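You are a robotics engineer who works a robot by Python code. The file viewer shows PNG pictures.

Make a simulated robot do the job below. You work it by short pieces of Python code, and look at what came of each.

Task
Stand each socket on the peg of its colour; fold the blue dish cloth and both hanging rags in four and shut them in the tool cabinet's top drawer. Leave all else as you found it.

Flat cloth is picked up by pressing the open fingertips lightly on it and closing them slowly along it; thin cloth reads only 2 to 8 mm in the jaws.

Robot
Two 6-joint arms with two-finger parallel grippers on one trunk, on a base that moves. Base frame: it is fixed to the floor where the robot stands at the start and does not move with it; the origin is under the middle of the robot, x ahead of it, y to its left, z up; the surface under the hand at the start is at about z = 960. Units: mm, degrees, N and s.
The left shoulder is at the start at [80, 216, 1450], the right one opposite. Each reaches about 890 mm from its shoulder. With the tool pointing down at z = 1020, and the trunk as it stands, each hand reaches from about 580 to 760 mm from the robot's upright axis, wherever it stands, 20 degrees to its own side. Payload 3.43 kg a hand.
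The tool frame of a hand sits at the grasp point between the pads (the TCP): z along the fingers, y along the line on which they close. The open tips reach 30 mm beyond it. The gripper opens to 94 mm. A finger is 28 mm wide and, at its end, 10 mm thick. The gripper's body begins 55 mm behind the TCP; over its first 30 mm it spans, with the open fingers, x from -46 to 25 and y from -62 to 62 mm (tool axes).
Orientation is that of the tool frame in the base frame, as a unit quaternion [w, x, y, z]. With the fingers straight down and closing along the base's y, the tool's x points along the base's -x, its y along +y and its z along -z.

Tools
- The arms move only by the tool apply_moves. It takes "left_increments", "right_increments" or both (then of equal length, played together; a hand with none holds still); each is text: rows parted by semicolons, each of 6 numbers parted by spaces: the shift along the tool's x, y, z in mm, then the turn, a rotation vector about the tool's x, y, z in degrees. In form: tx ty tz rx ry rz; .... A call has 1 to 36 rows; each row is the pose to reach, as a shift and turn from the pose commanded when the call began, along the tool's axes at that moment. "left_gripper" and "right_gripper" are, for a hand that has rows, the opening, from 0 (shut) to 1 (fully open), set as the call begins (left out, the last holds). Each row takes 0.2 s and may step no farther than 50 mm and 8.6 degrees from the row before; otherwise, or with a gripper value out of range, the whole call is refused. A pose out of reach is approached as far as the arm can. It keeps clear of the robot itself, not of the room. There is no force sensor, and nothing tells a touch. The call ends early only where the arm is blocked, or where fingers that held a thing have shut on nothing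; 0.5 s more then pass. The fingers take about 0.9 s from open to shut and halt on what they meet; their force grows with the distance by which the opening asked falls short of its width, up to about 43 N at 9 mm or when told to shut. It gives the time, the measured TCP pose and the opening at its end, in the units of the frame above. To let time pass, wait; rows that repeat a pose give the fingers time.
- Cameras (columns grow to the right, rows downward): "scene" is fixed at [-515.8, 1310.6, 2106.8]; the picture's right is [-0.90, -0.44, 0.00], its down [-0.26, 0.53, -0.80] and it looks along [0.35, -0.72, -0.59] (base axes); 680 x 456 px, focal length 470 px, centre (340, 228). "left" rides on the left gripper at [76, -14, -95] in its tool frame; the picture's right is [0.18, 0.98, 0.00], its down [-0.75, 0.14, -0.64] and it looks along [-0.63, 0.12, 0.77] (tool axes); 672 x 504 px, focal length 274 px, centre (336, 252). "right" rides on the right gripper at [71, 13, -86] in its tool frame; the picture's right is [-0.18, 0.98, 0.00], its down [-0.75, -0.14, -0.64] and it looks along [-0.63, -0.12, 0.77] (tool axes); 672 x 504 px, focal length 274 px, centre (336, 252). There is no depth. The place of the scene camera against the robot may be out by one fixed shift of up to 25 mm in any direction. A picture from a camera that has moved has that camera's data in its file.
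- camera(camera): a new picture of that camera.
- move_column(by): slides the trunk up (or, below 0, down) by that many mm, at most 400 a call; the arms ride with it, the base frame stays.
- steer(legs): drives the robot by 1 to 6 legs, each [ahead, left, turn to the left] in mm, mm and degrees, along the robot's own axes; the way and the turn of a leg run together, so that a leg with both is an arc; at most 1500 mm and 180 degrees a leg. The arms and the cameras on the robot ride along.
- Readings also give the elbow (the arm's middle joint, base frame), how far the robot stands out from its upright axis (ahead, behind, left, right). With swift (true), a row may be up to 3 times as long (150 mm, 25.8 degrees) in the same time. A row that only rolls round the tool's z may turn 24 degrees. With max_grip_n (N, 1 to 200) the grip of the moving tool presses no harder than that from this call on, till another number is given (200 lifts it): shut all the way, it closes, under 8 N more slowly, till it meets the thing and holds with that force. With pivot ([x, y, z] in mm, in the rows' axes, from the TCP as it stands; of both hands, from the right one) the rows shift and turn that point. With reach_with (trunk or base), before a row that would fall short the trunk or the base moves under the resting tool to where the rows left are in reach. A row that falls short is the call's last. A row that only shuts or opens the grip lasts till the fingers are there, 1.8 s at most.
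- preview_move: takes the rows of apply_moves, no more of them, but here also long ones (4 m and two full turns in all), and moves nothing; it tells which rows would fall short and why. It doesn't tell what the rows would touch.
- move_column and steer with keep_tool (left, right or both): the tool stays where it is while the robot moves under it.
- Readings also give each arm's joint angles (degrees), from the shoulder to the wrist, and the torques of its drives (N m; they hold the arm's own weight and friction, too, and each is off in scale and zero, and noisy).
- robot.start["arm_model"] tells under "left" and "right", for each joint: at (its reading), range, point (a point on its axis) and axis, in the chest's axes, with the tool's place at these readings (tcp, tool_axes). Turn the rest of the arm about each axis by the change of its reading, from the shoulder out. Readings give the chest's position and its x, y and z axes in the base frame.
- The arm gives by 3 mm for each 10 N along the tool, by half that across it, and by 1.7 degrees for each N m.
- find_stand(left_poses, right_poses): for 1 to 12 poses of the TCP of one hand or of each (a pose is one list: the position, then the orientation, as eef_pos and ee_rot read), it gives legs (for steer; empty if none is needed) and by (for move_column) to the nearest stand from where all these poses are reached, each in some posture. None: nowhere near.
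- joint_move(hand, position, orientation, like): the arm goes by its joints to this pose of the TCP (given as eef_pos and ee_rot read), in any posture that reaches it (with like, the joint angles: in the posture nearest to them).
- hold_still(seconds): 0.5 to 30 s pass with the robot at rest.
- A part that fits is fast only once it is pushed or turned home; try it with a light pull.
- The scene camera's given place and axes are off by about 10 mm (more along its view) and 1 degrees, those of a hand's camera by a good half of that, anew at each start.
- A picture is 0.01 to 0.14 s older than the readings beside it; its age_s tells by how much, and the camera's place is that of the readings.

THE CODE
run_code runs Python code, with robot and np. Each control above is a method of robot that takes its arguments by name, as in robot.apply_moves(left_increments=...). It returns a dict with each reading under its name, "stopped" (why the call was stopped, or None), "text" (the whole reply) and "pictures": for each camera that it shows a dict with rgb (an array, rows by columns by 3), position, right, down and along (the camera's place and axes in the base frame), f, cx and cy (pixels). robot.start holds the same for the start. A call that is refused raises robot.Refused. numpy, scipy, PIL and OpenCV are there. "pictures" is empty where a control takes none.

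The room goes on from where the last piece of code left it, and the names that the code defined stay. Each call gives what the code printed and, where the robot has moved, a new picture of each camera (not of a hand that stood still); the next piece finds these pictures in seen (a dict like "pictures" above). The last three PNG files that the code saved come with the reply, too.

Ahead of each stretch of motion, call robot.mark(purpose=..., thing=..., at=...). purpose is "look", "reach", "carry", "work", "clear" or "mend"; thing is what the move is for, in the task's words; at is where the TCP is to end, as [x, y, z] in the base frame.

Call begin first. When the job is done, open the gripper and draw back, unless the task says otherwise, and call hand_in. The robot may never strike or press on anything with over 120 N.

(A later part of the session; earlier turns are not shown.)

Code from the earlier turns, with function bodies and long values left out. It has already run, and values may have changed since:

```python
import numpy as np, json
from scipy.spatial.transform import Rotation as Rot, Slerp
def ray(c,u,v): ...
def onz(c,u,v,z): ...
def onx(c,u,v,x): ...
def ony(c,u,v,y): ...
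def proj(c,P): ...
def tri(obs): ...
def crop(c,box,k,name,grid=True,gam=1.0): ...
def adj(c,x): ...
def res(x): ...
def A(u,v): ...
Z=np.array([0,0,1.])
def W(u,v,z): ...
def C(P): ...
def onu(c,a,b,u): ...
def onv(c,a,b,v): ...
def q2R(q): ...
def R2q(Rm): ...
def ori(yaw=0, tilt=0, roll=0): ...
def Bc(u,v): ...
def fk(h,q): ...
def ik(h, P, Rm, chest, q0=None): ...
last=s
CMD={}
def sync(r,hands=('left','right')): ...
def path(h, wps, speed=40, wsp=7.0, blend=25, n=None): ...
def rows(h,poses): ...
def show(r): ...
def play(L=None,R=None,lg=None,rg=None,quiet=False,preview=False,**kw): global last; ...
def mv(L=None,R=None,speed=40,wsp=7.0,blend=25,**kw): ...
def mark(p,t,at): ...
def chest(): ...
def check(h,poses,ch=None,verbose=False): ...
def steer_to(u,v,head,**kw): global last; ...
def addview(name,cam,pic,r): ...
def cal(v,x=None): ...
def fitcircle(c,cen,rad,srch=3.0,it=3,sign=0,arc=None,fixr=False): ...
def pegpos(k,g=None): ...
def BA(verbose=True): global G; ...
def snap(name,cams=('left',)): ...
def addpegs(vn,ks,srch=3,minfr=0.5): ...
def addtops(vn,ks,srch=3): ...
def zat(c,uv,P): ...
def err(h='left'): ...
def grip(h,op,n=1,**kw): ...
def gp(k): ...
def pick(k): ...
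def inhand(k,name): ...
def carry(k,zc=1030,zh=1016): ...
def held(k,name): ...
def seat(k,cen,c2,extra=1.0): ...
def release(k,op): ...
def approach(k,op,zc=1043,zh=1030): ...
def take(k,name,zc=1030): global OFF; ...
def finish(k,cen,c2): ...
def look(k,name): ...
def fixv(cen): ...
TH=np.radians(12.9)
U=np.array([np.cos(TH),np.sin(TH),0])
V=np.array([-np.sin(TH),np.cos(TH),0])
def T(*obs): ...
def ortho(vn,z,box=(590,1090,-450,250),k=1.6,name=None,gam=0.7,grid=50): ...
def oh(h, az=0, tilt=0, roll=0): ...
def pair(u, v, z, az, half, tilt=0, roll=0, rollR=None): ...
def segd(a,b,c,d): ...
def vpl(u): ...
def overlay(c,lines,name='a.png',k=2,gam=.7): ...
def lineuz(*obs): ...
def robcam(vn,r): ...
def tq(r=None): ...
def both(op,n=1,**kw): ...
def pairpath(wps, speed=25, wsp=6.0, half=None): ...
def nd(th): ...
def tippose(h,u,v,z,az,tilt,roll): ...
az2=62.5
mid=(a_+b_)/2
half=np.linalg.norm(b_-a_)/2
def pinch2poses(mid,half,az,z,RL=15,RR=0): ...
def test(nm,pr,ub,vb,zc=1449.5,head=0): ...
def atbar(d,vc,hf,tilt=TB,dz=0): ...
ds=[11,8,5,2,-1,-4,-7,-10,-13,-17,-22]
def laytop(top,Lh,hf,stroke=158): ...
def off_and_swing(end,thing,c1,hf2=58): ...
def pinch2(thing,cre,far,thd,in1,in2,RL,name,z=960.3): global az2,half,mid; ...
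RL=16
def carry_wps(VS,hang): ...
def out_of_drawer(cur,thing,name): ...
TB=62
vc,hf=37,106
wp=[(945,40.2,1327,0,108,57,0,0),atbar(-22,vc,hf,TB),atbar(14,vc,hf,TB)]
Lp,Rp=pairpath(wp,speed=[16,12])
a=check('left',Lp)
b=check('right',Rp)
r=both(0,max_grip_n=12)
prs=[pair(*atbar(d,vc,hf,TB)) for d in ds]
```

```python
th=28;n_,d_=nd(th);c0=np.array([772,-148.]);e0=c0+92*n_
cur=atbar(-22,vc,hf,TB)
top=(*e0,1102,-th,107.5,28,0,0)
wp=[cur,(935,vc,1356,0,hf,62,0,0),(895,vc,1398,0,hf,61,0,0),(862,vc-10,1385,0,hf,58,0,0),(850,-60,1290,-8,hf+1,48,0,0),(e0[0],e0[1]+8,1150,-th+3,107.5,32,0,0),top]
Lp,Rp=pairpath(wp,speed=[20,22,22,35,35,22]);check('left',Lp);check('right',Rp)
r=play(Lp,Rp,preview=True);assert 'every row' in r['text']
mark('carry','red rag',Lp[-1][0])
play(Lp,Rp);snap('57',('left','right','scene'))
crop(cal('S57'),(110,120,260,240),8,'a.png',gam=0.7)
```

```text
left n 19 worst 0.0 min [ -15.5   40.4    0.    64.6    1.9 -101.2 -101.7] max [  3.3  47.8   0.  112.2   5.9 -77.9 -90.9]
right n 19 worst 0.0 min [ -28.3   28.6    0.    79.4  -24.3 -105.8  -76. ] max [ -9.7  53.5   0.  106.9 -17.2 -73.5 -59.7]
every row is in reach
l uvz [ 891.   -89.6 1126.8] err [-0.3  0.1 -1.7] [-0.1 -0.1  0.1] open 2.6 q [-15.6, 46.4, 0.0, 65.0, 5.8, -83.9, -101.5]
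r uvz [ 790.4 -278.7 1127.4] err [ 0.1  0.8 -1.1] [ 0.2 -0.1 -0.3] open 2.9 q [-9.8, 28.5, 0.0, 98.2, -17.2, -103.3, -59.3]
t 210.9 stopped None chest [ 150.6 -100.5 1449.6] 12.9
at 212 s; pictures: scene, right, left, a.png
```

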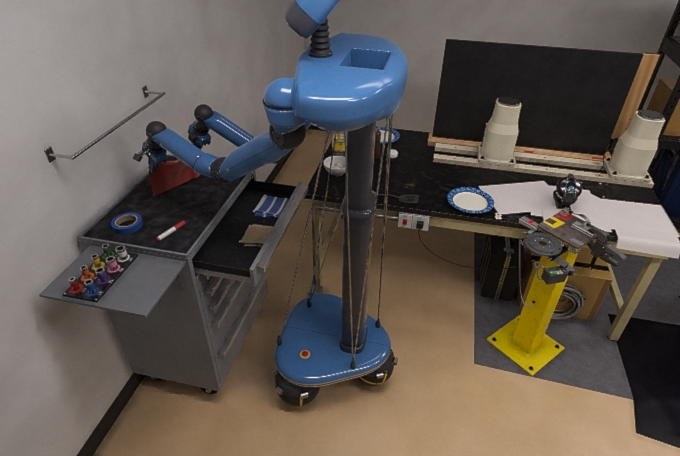

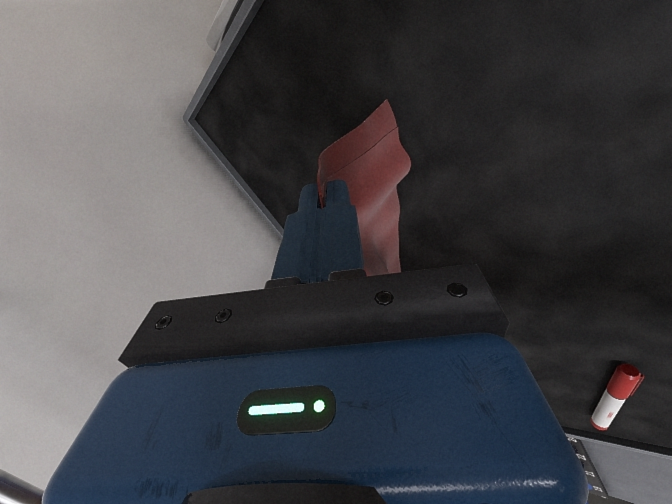

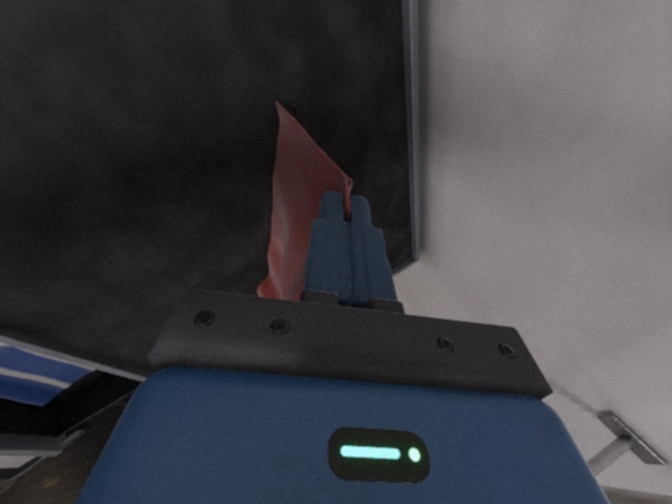

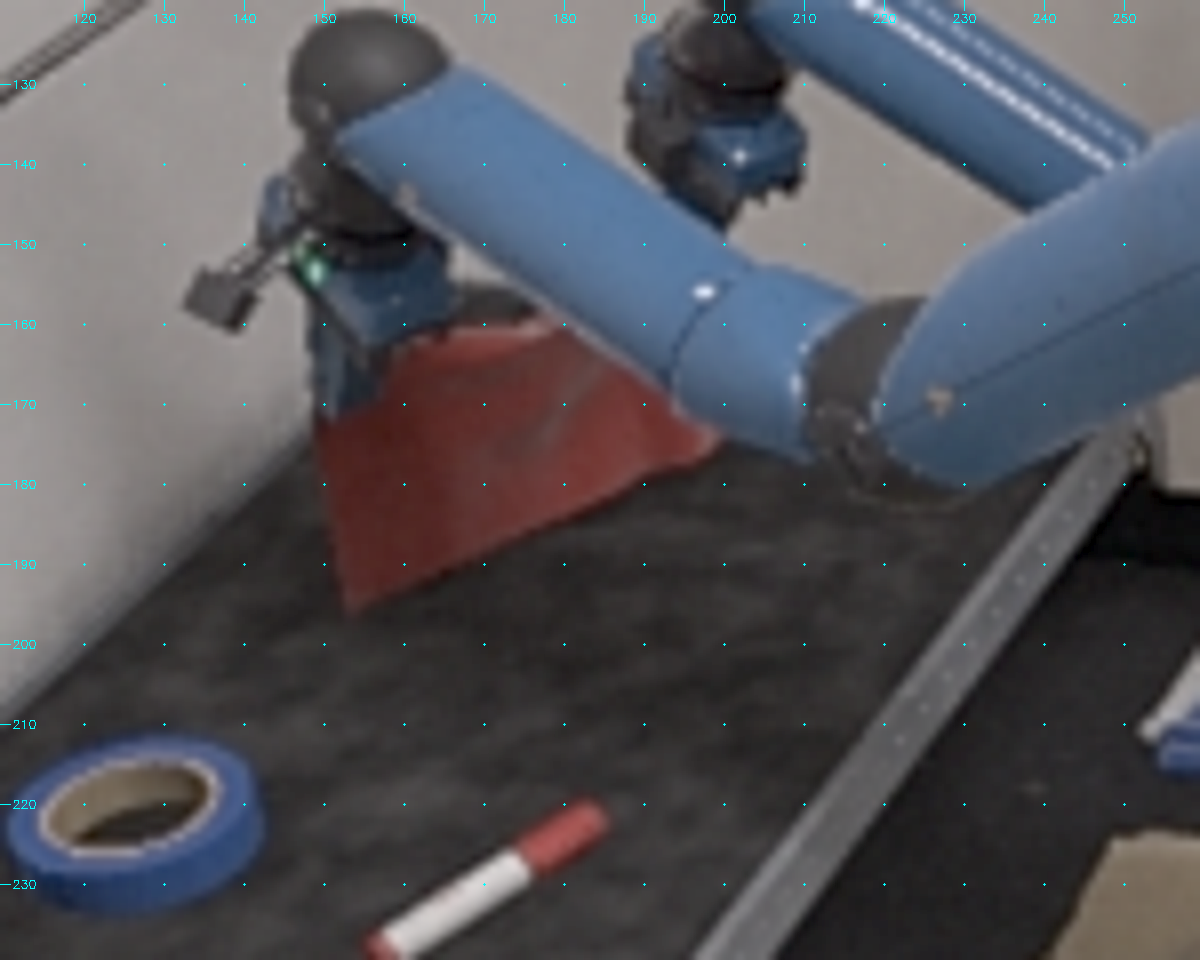

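```python
CMD['left']=(CMD['left'][0]-Z*1.4,CMD['left'][1]);CMD['right']=(CMD['right'][0]-Z*0.7+V*0.8,CMD['right'][1])
P,e=T(('L57',276,100),('S57',153.3,196.8));print(P,e)
Lh=1100.5-P[2];print(Lh);assert 105<Lh<140
hf=108.5
wp,Lp,Rp=laytop(top,Lh,hf)
mark('work','red rag',Lp[-1][0]);play(Lp,Rp);snap('58',('left','right','scene'))
```

```text
[919.9 -75.5 973.3] [-0.4  1.  -0.2  0.1]
127.24080434686266
left n 14 worst 0.0 min [ -15.4    9.9    0.    64.9    6.   -84.5 -108.6] max [  -9.6   45.5    0.    97.6   11.9  -71.3 -101.9]
right n 14 worst 0.0 min [ -29.3    0.1    0.    98.2  -31.3 -102.1  -59.2] max [ -9.9  27.3   0.  109.5 -17.2 -87.2 -37.4]
l uvz [749.1 -11.9 998.4] err [0.8 0.6 0.8] [0.1 0.1 0.1] open 2.6 q [-9.6, 10.1, 0.0, 97.5, 11.7, -71.5, -108.5]
r uvz [ 647.5 -203.1  997.5] err [ 1.   1.1 -0.1] [ 0.3 -0.1 -0.1] open 2.9 q [-29.2, 0.3, 0.0, 109.3, -31.1, -87.0, -37.2]
t 215.5 stopped None chest [ 149.8 -100.2 1449.6] 12.9
at 216 s; pictures: scene, right, left
```

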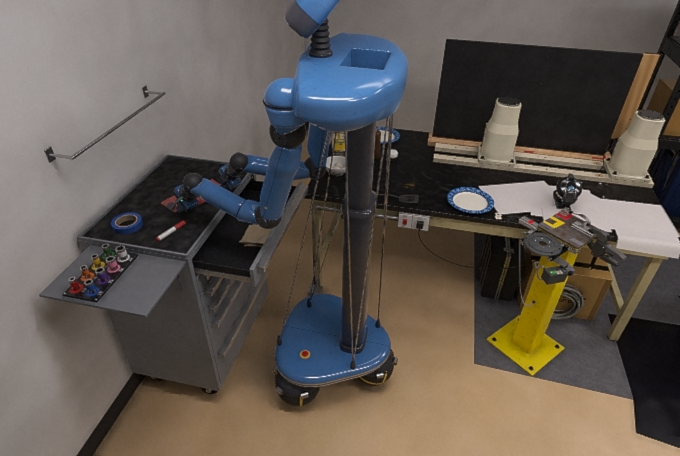

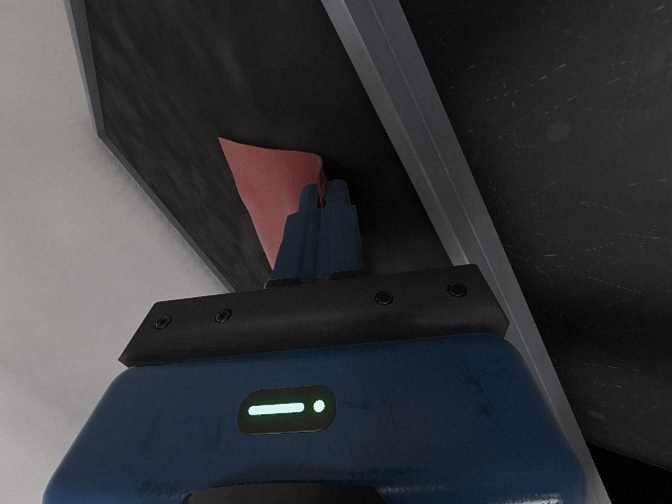

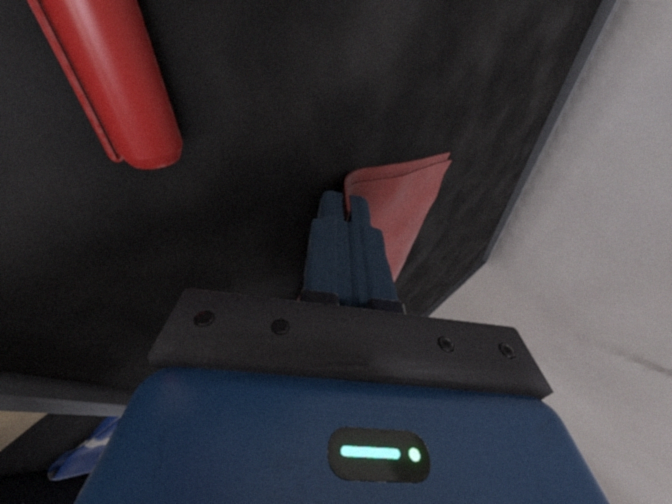

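```python
off_and_swing(wp[-1],'red rag',np.array(wp[-1][:2])+55*n_+6*d_);snap('59',('left','right','scene'))
bx=(600,940,-340,60)
ortho('L59',963,box=bx,k=2.5,name='a.png',grid=20);ortho('R59',963,box=bx,k=2.5,name='b.png',grid=20);
for vn,uv in(('L47',(130,165)),('L47',(527,215)),('R47',(526,151)),('R47',(152,210))):
    P=C(onz(cal(vn),*uv,965))[:2]-mid;nn,dd=nd(26.5);print('tan after pinch',vn,P@nn,P@dd)
```

```text
left n 16 worst 0.0 min [ -24.6    9.6    0.    97.2    0.  -107.  -108.2] max [ -9.3  22.2   0.  105.1  11.6 -74.5  -3.1]
right n 16 worst 0.0 min [ -30.     0.3    0.    56.5  -30.8 -105.8 -137.6] max [-11.   46.4   0.  115.7   3.3 -90.1 -38.1]
every row is in reach
l uvz [ 707.8 -105.6 1055.4] err [ 1.6  0.6 -0.3] [ 0.4 -0.1  0.3] open 63.8 q [-24.6, 22.3, 0.0, 97.1, 0.7, -102.4, -2.9]
r uvz [ 817.5 -164.1 1057.1] err [1.2 0.6 0.1] [ 0.   0.  -0.2] open 63.6 q [-14.4, 46.6, 0.0, 56.4, 0.0, -102.9, -137.4]
t 220.5 stopped None chest [ 150.4 -100.  1449.6] 12.9
tan after pinch L47 -64.34639350001721 -108.81129752482015
tan after pinch L47 -76.18291959038173 100.62029107552763
tan after pinch R47 70.18814535218833 -102.34636967893755
tan after pinch R47 69.6418758188797 102.83267877870568
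at 221 s; pictures: scene, right, left, a.png, b.png
```

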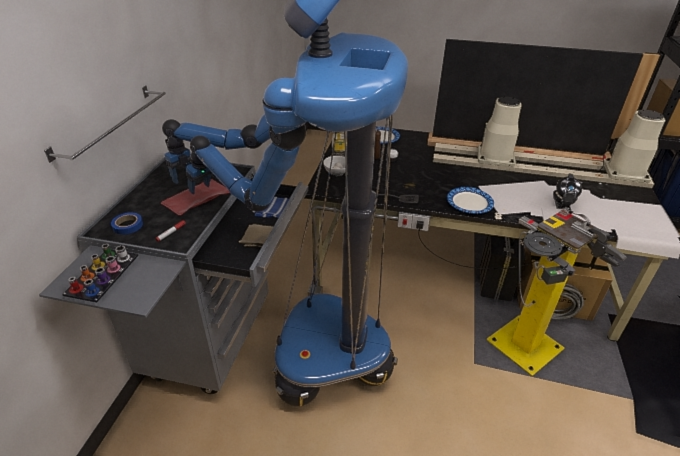

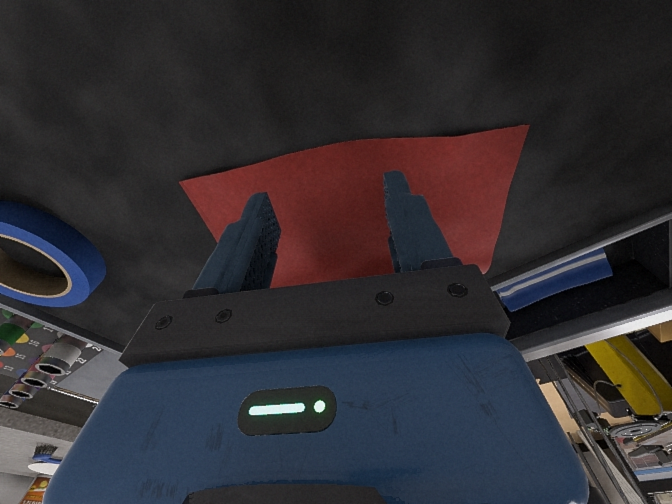

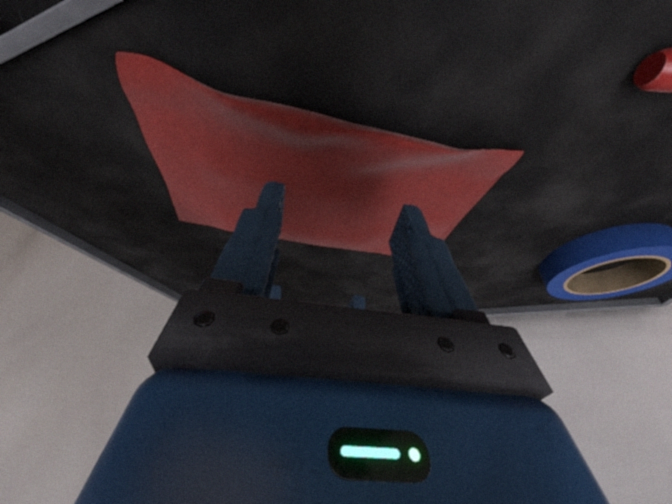

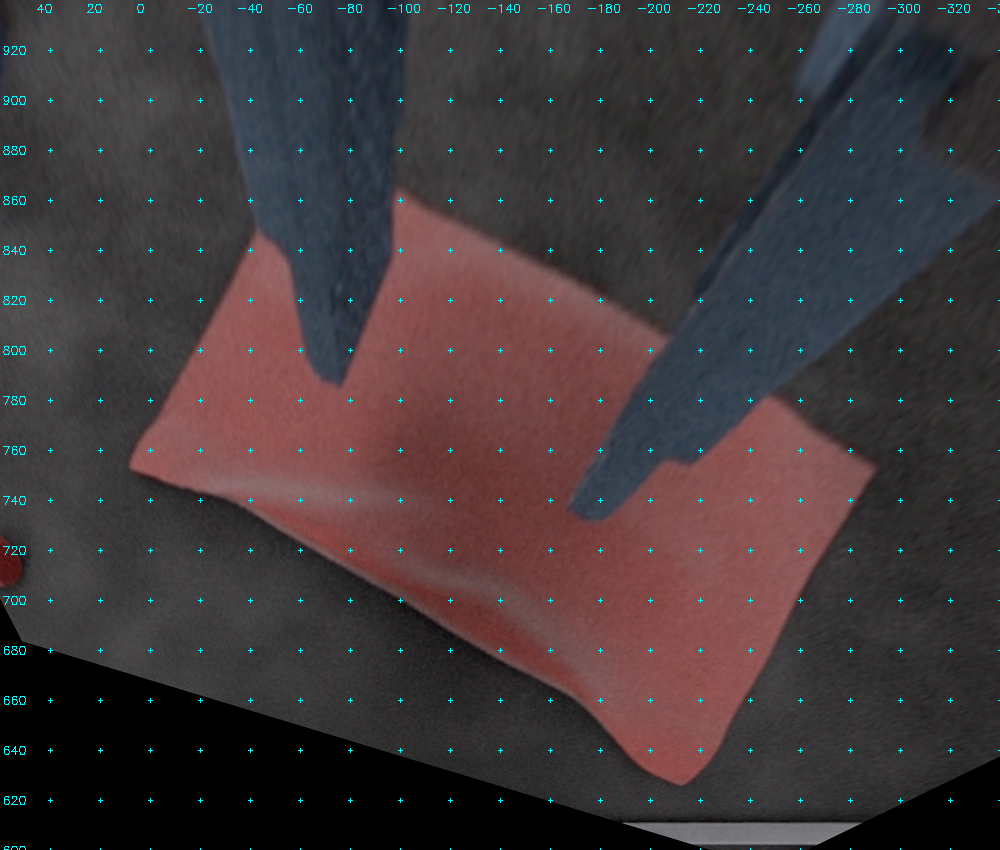

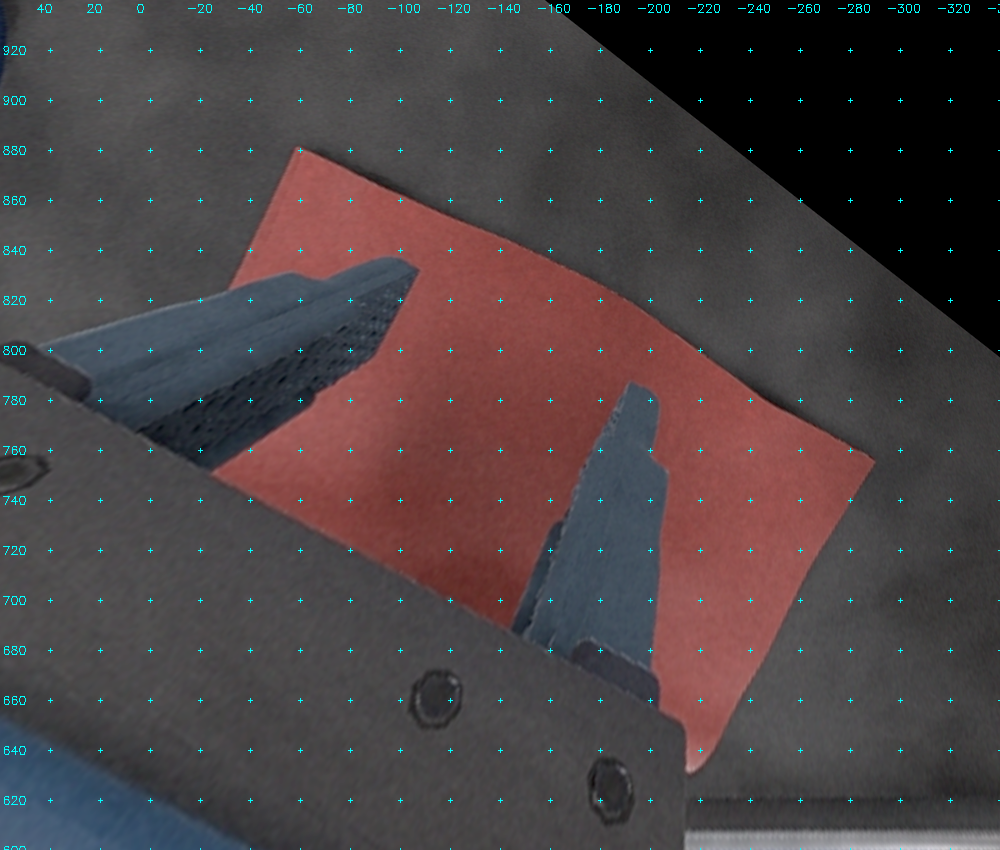

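```python
nn,dd=nd(28.6)
CMD['left']=(CMD['left'][0]+U*1.0+V*1.0,CMD['left'][1]);CMD['right']=(CMD['right'][0]+U*0.9+V*0.5,CMD['right'][1])
pinch2('red rag',np.array([697,-107])+10*dd,np.array([824,-178])+4*dd,31,17,23,RL,'60',z=960.5)
```

```text
[ 761.3 -134.8] 52.84453318260688
p2 | l e0 q[-24, 20, 89, 2, -93, -7] | r e0 q[-15, 44, 50, 0, -93, -134] | arms 122 rods 191 wrists [[661, -74, 1190], [807, -162, 1196]]
every row is in reach
l uvz [ 708.3 -104.2  995.2] err [-0.6 -0.8  2.2] [-0.  -0.3  0.2] open 63.6 q [-23.9, 20.0, 0.0, 89.3, 1.9, -93.1, -6.5]
r uvz [ 806.9 -161.6  993.4] err [0.3 0.4 2.9] [ 0.  -0.5 -0.3] open 63.6 q [-14.9, 43.7, 0.0, 50.1, -0.1, -93.4, -133.8]
t 222.0 stopped None chest [ 148.3 -100.1 1449.8] 12.9
l uvz [ 708.3 -104.5  995.4] err [-0.6 -1.1  2.4] [ 0.1 -0.5  0.3] open 14.4 q [-24.1, 20.0, 0.0, 89.3, 1.5, -93.1, -6.4]
r uvz [ 806.7 -161.   993.4] err [0.1 1.1 2.9] [ 0.  -0.5 -0.3] open 13.9 q [-15.0, 43.7, 0.0, 50.1, -0.1, -93.4, -133.6]
t 226.2 stopped None chest [ 148.3 -100.2 1449.6] 12.9
at 226 s; pictures: scene, right, left, a.png, b.png
```

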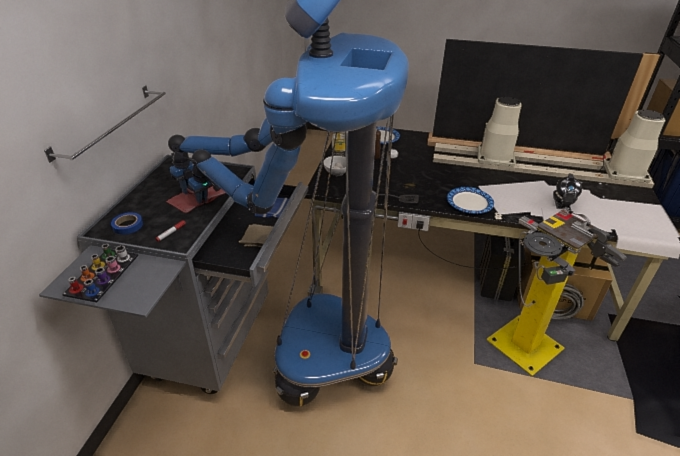

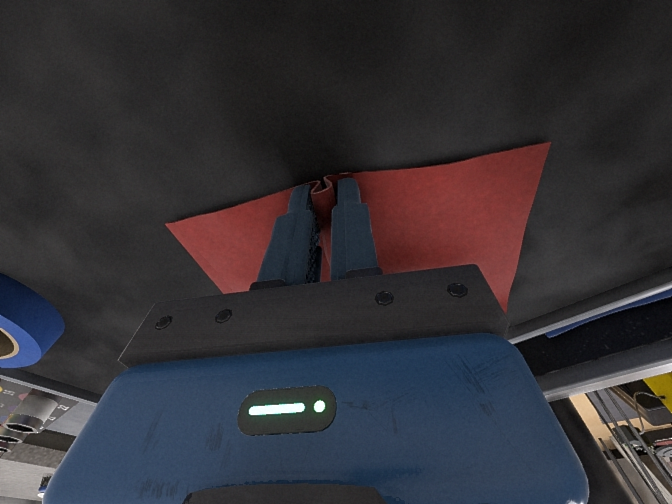

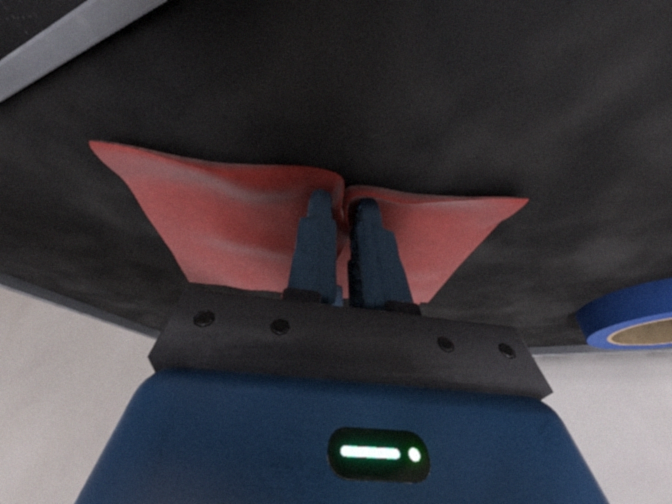

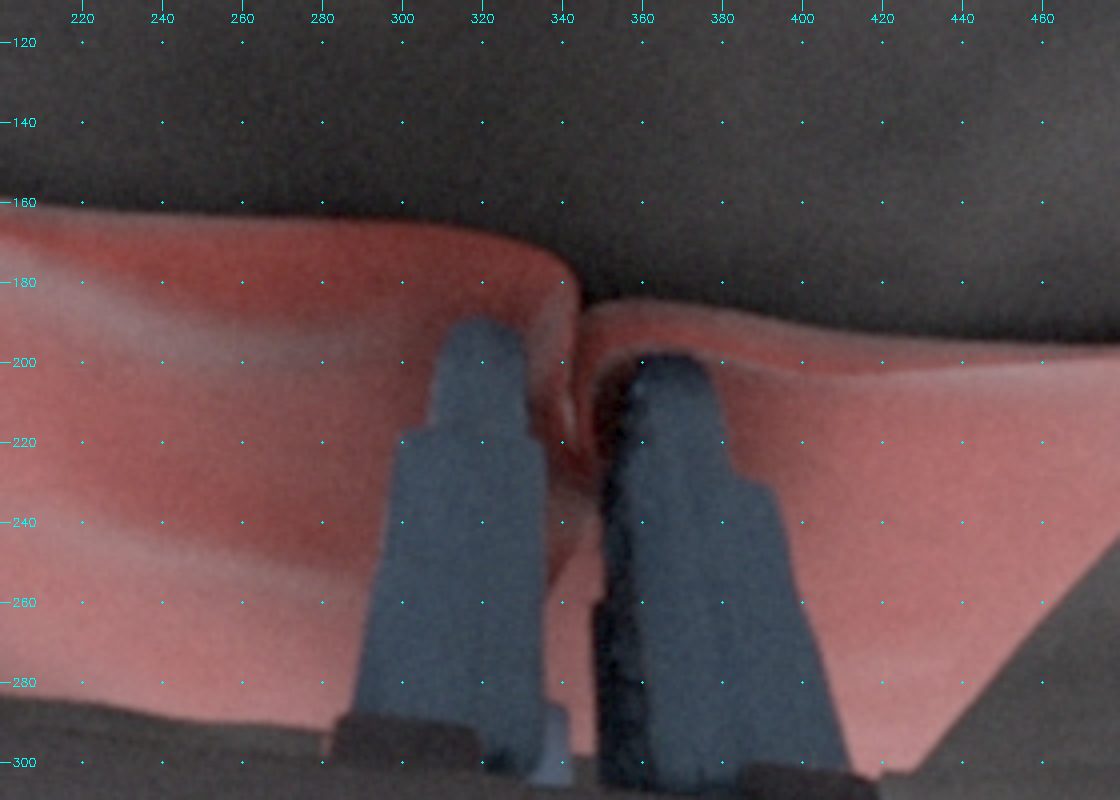

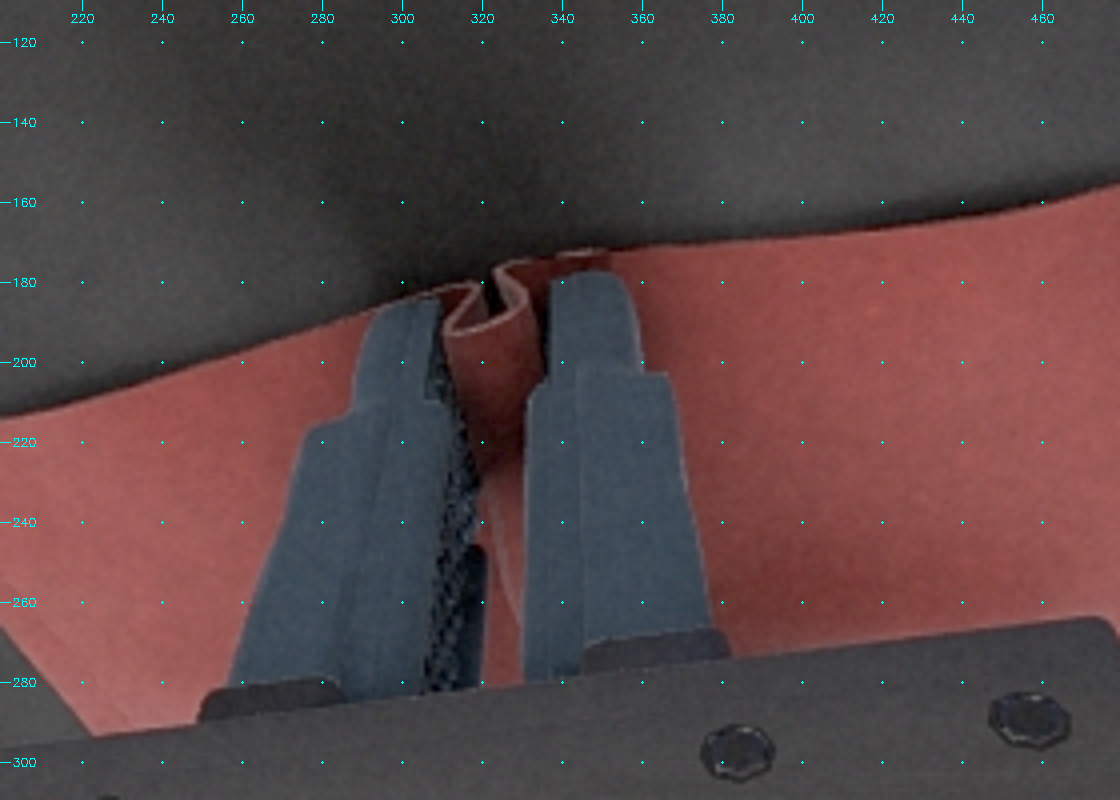

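```python
st=(*mid,962,az2,half,0,RL,0);zc=1104
A_=[st,(*mid,990,az2,half,2,RL,0),(mid[0]-5,mid[1],zc-35,az2-12,half,13,RL,0),(710,-105,zc+3,25,half,24,RL,0),(650,-45,zc+2,0,half,27,RL,0)]
Lp,Rp=pairpath(A_,speed=[12,25,28,26],wsp=7);check('left',Lp);check('right',Rp)
r=play(Lp,Rp,preview=True);assert 'every row' in r['text']
mark('carry','red rag',W(430,85+half,900))
play([CMD['left']]+Lp,[CMD['right']]+Rp,lg=0,rg=0,max_grip_n=30)
snap('61',('left','right','scene'))
crop(cal('S61'),(150,130,290,240),8,'a.png',gam=0.7)
```

```text
left n 14 worst 0.0 min [ -26.7    7.4    0.    89.9   -8.3 -109.   -78.7] max [ -7.7  22.9   0.  130.8  13.2 -94.4  -6.8]
right n 14 worst 0.0 min [ -34.6   16.2    0.    52.3  -16.2 -112.6 -134.3] max [-11.5  43.6   0.  119.9   8.1 -95.3 -64.7]
every row is in reach
l uvz [ 636.2   15.5 1132.4] err [-0.7 -0.7  0.7] [ 0.1 -0.3 -0. ] open 3.4 q [-8.0, 7.1, 0.0, 131.4, 12.9, -109.0, -78.6]
r uvz [ 636.1  -96.7 1132.6] err [-0.3  1.1 -0.1] [ 0.2 -0.3  0. ] open 12.5 q [-34.9, 15.9, 0.0, 120.4, -16.3, -112.4, -64.5]
t 230.2 stopped None chest [ 149.4  -99.7 1449.6] 12.9
at 231 s; pictures: scene, right, left, a.png
```

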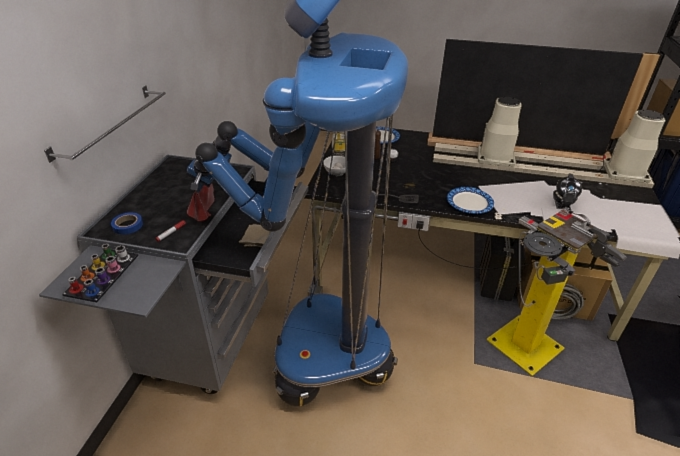

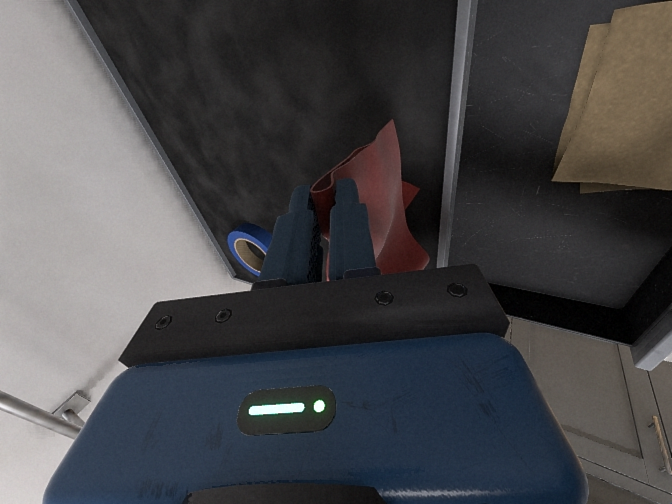

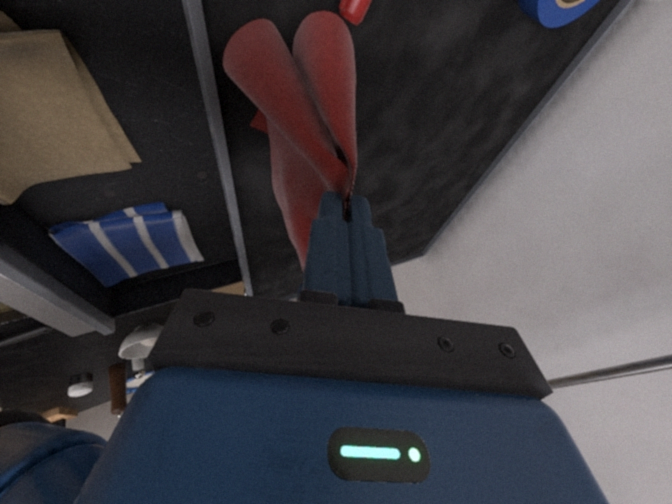

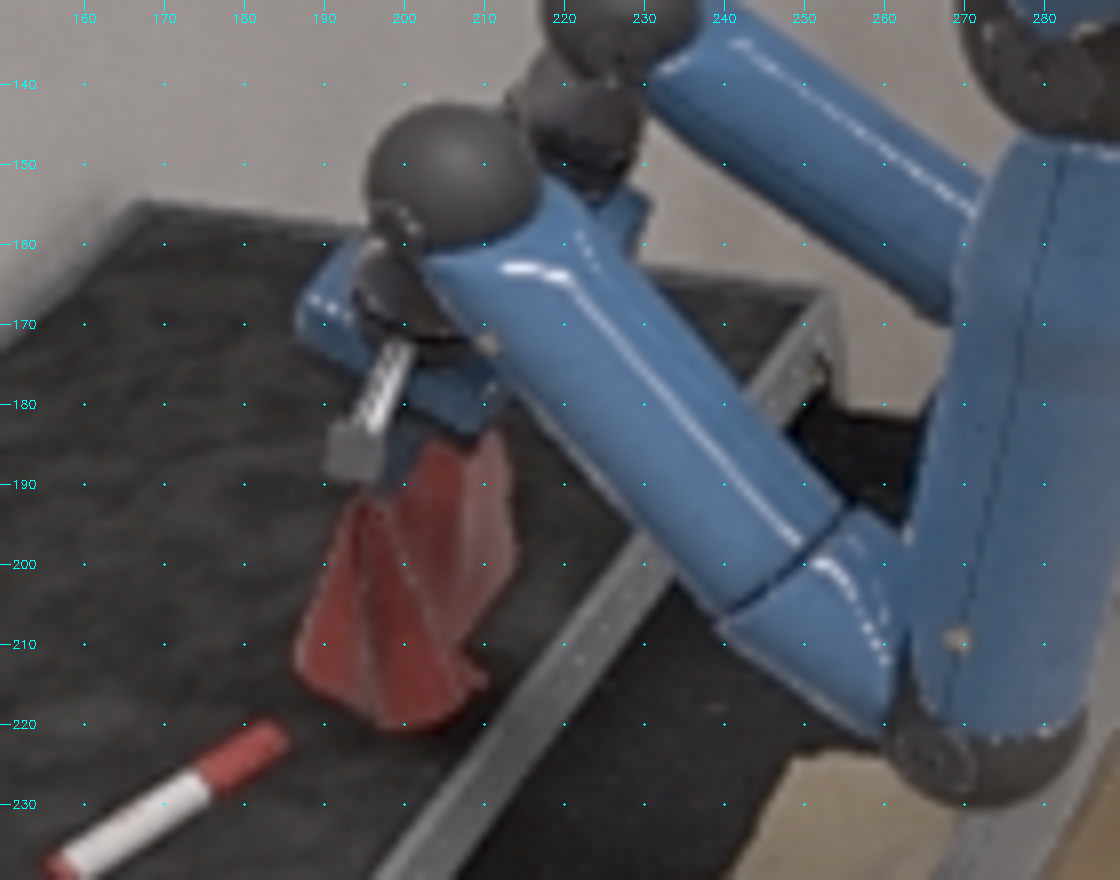

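```python
print('poking corner',T(('R61',420,188),('L61',251,125),('S61',210.3,214.5)))
print('outer corner',T(('R61',392.5,119),('S61',214.5,198)))
crop(cal('R61'),(270,100,450,290),6,'a.png',gam=0.6);crop(cal('L61'),(200,0,400,290),4,'b.png',gam=0.6)
```

```text
poking corner (array([636.7, -30.9, 959.4]), array([-0.3,  0.2,  0.1,  0.8,  0. ,  0.2]))
outer corner (array([ 651. , -109.3,  989.5]), array([ 1.4, -0.6, -0.3, -0.1]))
at 231 s; pictures: a.png, b.png
```

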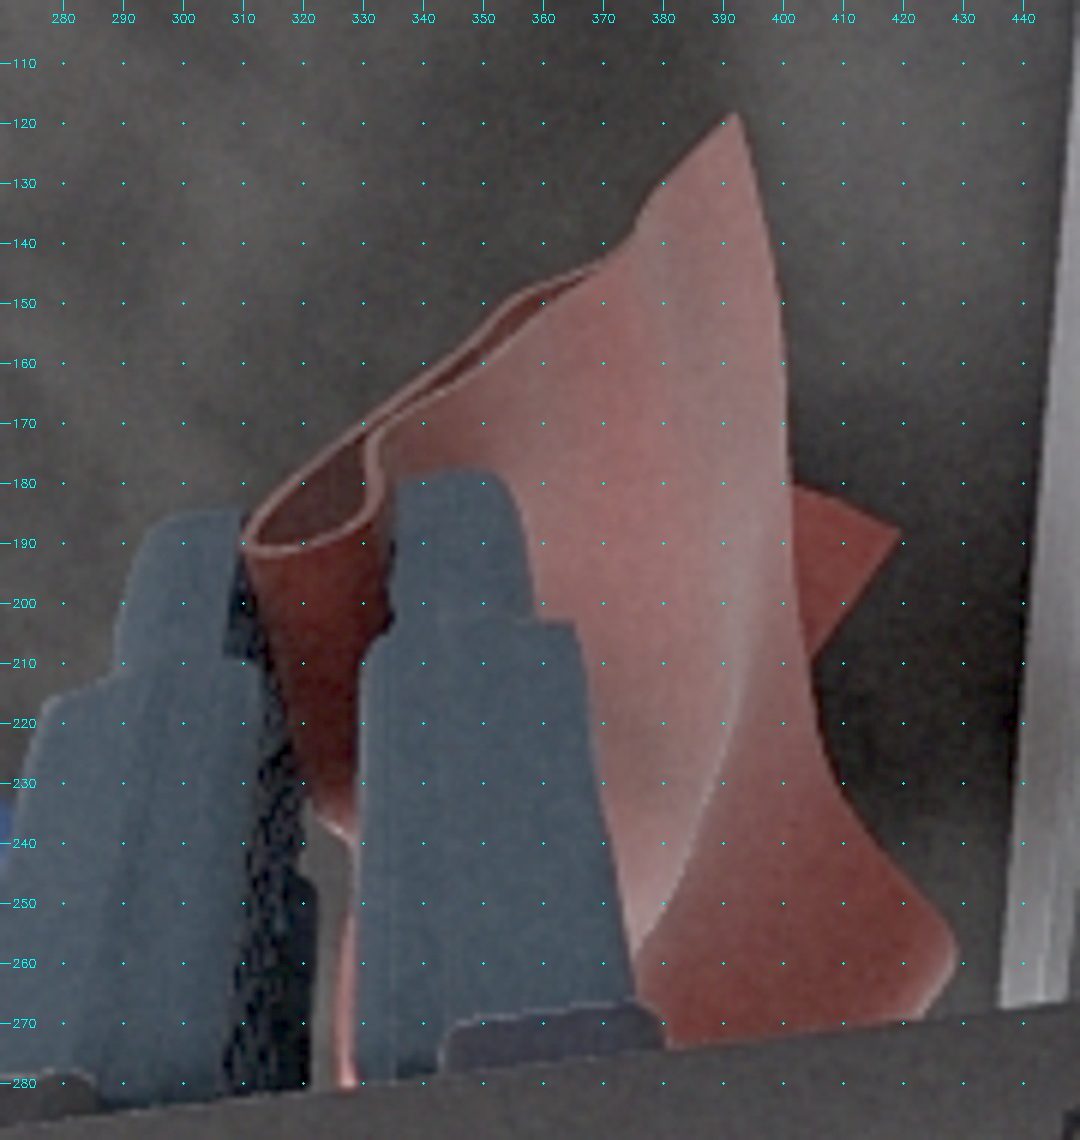

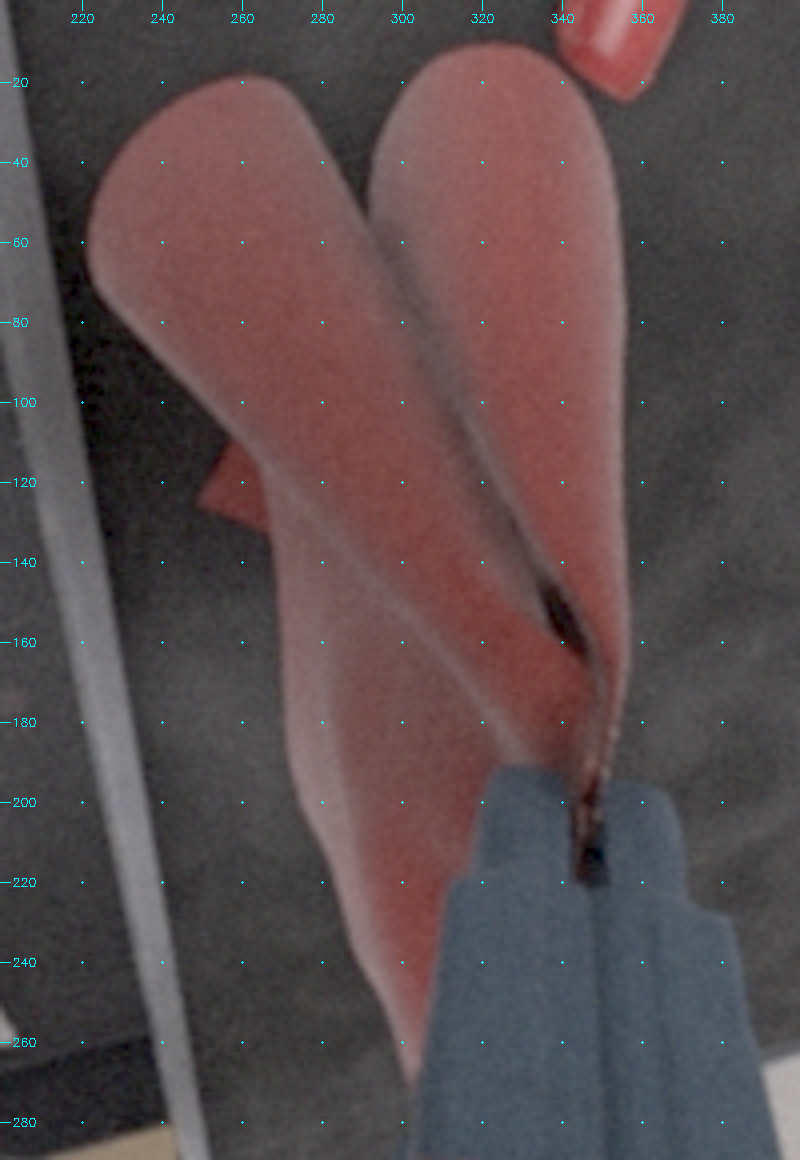

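```python
def pair2(u,v,z,az,phi,tilt,hf=None,rl=None,rr=0,dr=0):
    hf=half if hf is None else hf;rl=RL if rl is None else rl
    Gm=(Rot.from_euler('z',np.degrees(TH)+az,degrees=True)*Rot.from_euler('x',phi,degrees=True)).as_matrix();out={}
    G0=Rot.from_euler('z',np.degrees(TH),degrees=True).as_matrix()
    for h,sg,ro in(('left',1,rl),('right',-1,rr)):
        Rm=Gm@G0.T@oh(h,0,tilt,ro);out[h]=(W(u,v,z)+sg*hf*Gm[:,1]-(30-(dr if h=='right' else 0))*Rm[:,2],Rm)
    return out
def path2(wps,speed=25,wsp=6.):
    wps=np.array(wps,float);spd=np.broadcast_to(speed,len(wps)-1);d=[]
    for i,(a,b) in enumerate(zip(wps[:-1],wps[1:])):
        pa,pb=pair2(*a),pair2(*b)
        d.append(max(max(np.linalg.norm(pa[h][0]-pb[h][0])/spd[i],np.degrees(Rot.from_matrix(pa[h][1].T@pb[h][1]).magnitude())/wsp) for h in pa))
    Tt=np.r_[0,np.cumsum(d)];N=int(np.ceil(Tt[-1]))
    X=np.array([[np.interp(t,Tt,wps[:,j]) for j in range(wps.shape[1])] for t in np.linspace(0,Tt[-1],N+1)])
    if N>2: X[1:-1]=0.2*X[:-2]+0.6*X[1:-1]+0.2*X[2:]
    prs=[pair2(*x) for x in X[1:]]
    return [p['left'] for p in prs],[p['right'] for p in prs]
s0=(650,-45,1106,0,0,27)
print([np.abs(pair2(*s0)[h][0]-CMD[h][0]).max() for h in CMD])
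wpM=[s0,(690,-60,1160,-12,8,30),(760,-70,1185,-35,42,20),(790,-70,1190,-55,78,0)]
Lp,Rp=path2(wpM,speed=22,wsp=6);check('left',Lp);check('right',Rp)
for i in list(range(0,len(Lp),3))+[-1]: test(str(i),{'left':Lp[i],'right':Rp[i]},150,-100)
play(Lp,Rp,preview=True);
```

```text
[np.float64(0.0), np.float64(7.105427357601002e-15)]
left n 17 worst 20.0 min [ -36.8   11.2    0.    96.5  -57.4 -115.  -135.4] max [ -8.4  39.    0.  129.6  12.6 -95.7 -81.5]
right n 17 worst 0.0 min [ -33.6    5.8    0.   108.   -16.  -114.   -62.3] max [-16.4  20.7   0.  121.7  28.9 -40.1 -19.4]
0 | l e0 q[-8, 11, 130, 13, -112, -82] | r e0 q[-34, 17, 121, -16, -113, -62] | arms 137 rods 155 wrists [[561, 67, 1324], [548, -103, 1326]]
3 | l e8 q[-10, 21, 124, 10, -115, -92] | r e0 q[-31, 21, 122, -15, -114, -54] | arms 137 rods 176 wrists [[598, 48, 1365], [561, -118, 1352]]
6 | l e20 q[-16, 29, 116, -4, -115, -108] | r e0 q[-26, 20, 121, -5, -107, -39] | arms 137 rods 181 wrists [[635, -2, 1389], [578, -149, 1345]]
9 | l e10 q[-22, 36, 107, -19, -115, -123] | r e0 q[-22, 17, 120, 3, -94, -27] | arms 137 rods 174 wrists [[660, -60, 1412], [586, -174, 1320]]
12 | l e0 q[-29, 39, 101, -36, -111, -133] | r e0 q[-18, 11, 118, 12, -74, -20] | arms 128 rods 156 wrists [[658, -121, 1409], [586, -197, 1274]]
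15 | l e0 q[-35, 36, 98, -52, -100, -135] | r e0 q[-17, 6, 112, 23, -49, -22] | arms 130 rods 141 wrists [[637, -171, 1370], [589, -208, 1210]]
-1 | l e0 q[-37, 34, 97, -57, -96, -134] | r e0 q[-17, 6, 108, 29, -40, -27] | arms 135 rods 139 wrists [[629, -183, 1352], [593, -208, 1187]]
left hand would fall short: row 4, 5, 6, 7, 8, 9, 10, 11, 12, 13 (row 4: joint 5 at its end (1 is at the shoulder); short by 21.0 mm and 4.0 degrees; the last pose is in reach with the trunk moved by -350.0 mm; with reach_with the robot looks for a place from which the rows are in reach)
at 231 s; pictures: scene
```

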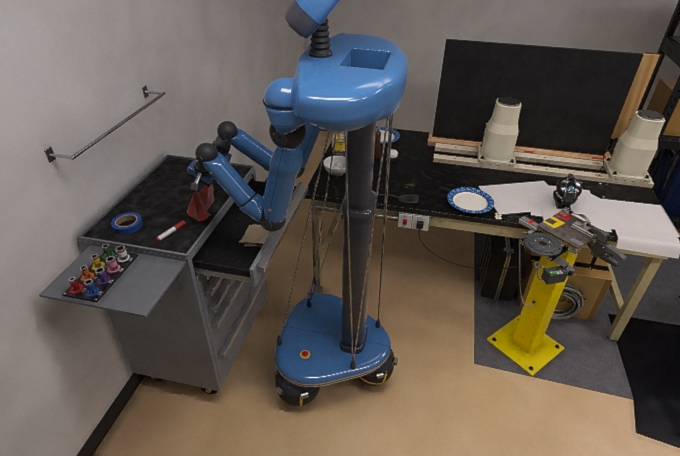

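```python
wpM=[s0,(715,-60,1135,-10,5,33),(785,-70,1145,-32,40,25),(805,-70,1150,-55,78,2)]
Lp,Rp=path2(wpM,speed=22,wsp=6);a=check('left',Lp);b=check('right',Rp)
for i in list(range(0,len(Lp),3))+[-1]: test(str(i),{'left':Lp[i],'right':Rp[i]},150,-100)
r=play(Lp,Rp,preview=True)
if 'every row' in r['text'] and max(a,b)<1.5:
    mark('mend','red rag',Rp[-1][0]);play(Lp,Rp);snap('62',('left','right','scene'))
    crop(cal('S62'),(120,100,270,230),8,'a.png',gam=0.7);crop(cal('R62'),(220,60,450,290),5,'b.png',gam=0.6)
```

```text
left n 17 worst 0.0 min [ -35.5   10.5    0.    93.   -55.1 -111.1 -131.7] max [ -8.   36.    0.  128.3  13.  -89.9 -81.7]
right n 17 worst 0.0 min [ -33.5    6.2    0.   100.2  -17.5 -111.2  -62.9] max [-16.9  19.9   0.  119.3  30.2 -32.4 -20.9]
0 | l e0 q[-8, 10, 129, 13, -109, -82] | r e0 q[-34, 17, 119, -17, -111, -63] | arms 137 rods 155 wrists [[565, 69, 1315], [552, -101, 1319]]
3 | l e0 q[-9, 20, 120, 12, -108, -92] | r e0 q[-30, 20, 116, -17, -106, -56] | arms 137 rods 174 wrists [[617, 54, 1339], [579, -111, 1325]]
6 | l e0 q[-14, 29, 110, 0, -111, -106] | r e0 q[-25, 19, 115, -7, -98, -41] | arms 137 rods 177 wrists [[659, 6, 1367], [598, -142, 1310]]
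9 | l e0 q[-20, 34, 102, -14, -108, -120] | r e0 q[-22, 16, 113, 0, -84, -29] | arms 137 rods 169 wrists [[680, -48, 1378], [606, -166, 1280]]
12 | l e0 q[-27, 36, 97, -32, -103, -130] | r e0 q[-19, 11, 111, 10, -66, -21] | arms 137 rods 153 wrists [[674, -112, 1368], [603, -190, 1234]]
15 | l e0 q[-34, 33, 94, -50, -94, -131] | r e0 q[-17, 7, 104, 23, -41, -24] | arms 137 rods 141 wrists [[649, -164, 1330], [601, -201, 1170]]
-1 | l e0 q[-35, 32, 93, -55, -90, -130] | r e0 q[-17, 6, 100, 30, -32, -30] | arms 137 rods 140 wrists [[640, -176, 1312], [603, -201, 1147]]
every row is in reach
l uvz [ 791.6  -79.3 1216.6] err [-0.2 -1.3  0.8] [0.2 0.2 0.1] open 3.4 q [-35.6, 31.8, 0.0, 93.1, -55.3, -90.3, -130.1]
r uvz [ 772.4  -92.2 1103.9] err [ 1.   0.1 -0.6] [0.2 0.  0.1] open 12.5 q [-17.0, 6.2, 0.0, 100.0, 30.5, -32.3, -30.1]
t 234.5 stopped None chest [ 149.9 -100.5 1449.6] 12.9
at 236 s; pictures: scene, right, left, a.png, b.png
```

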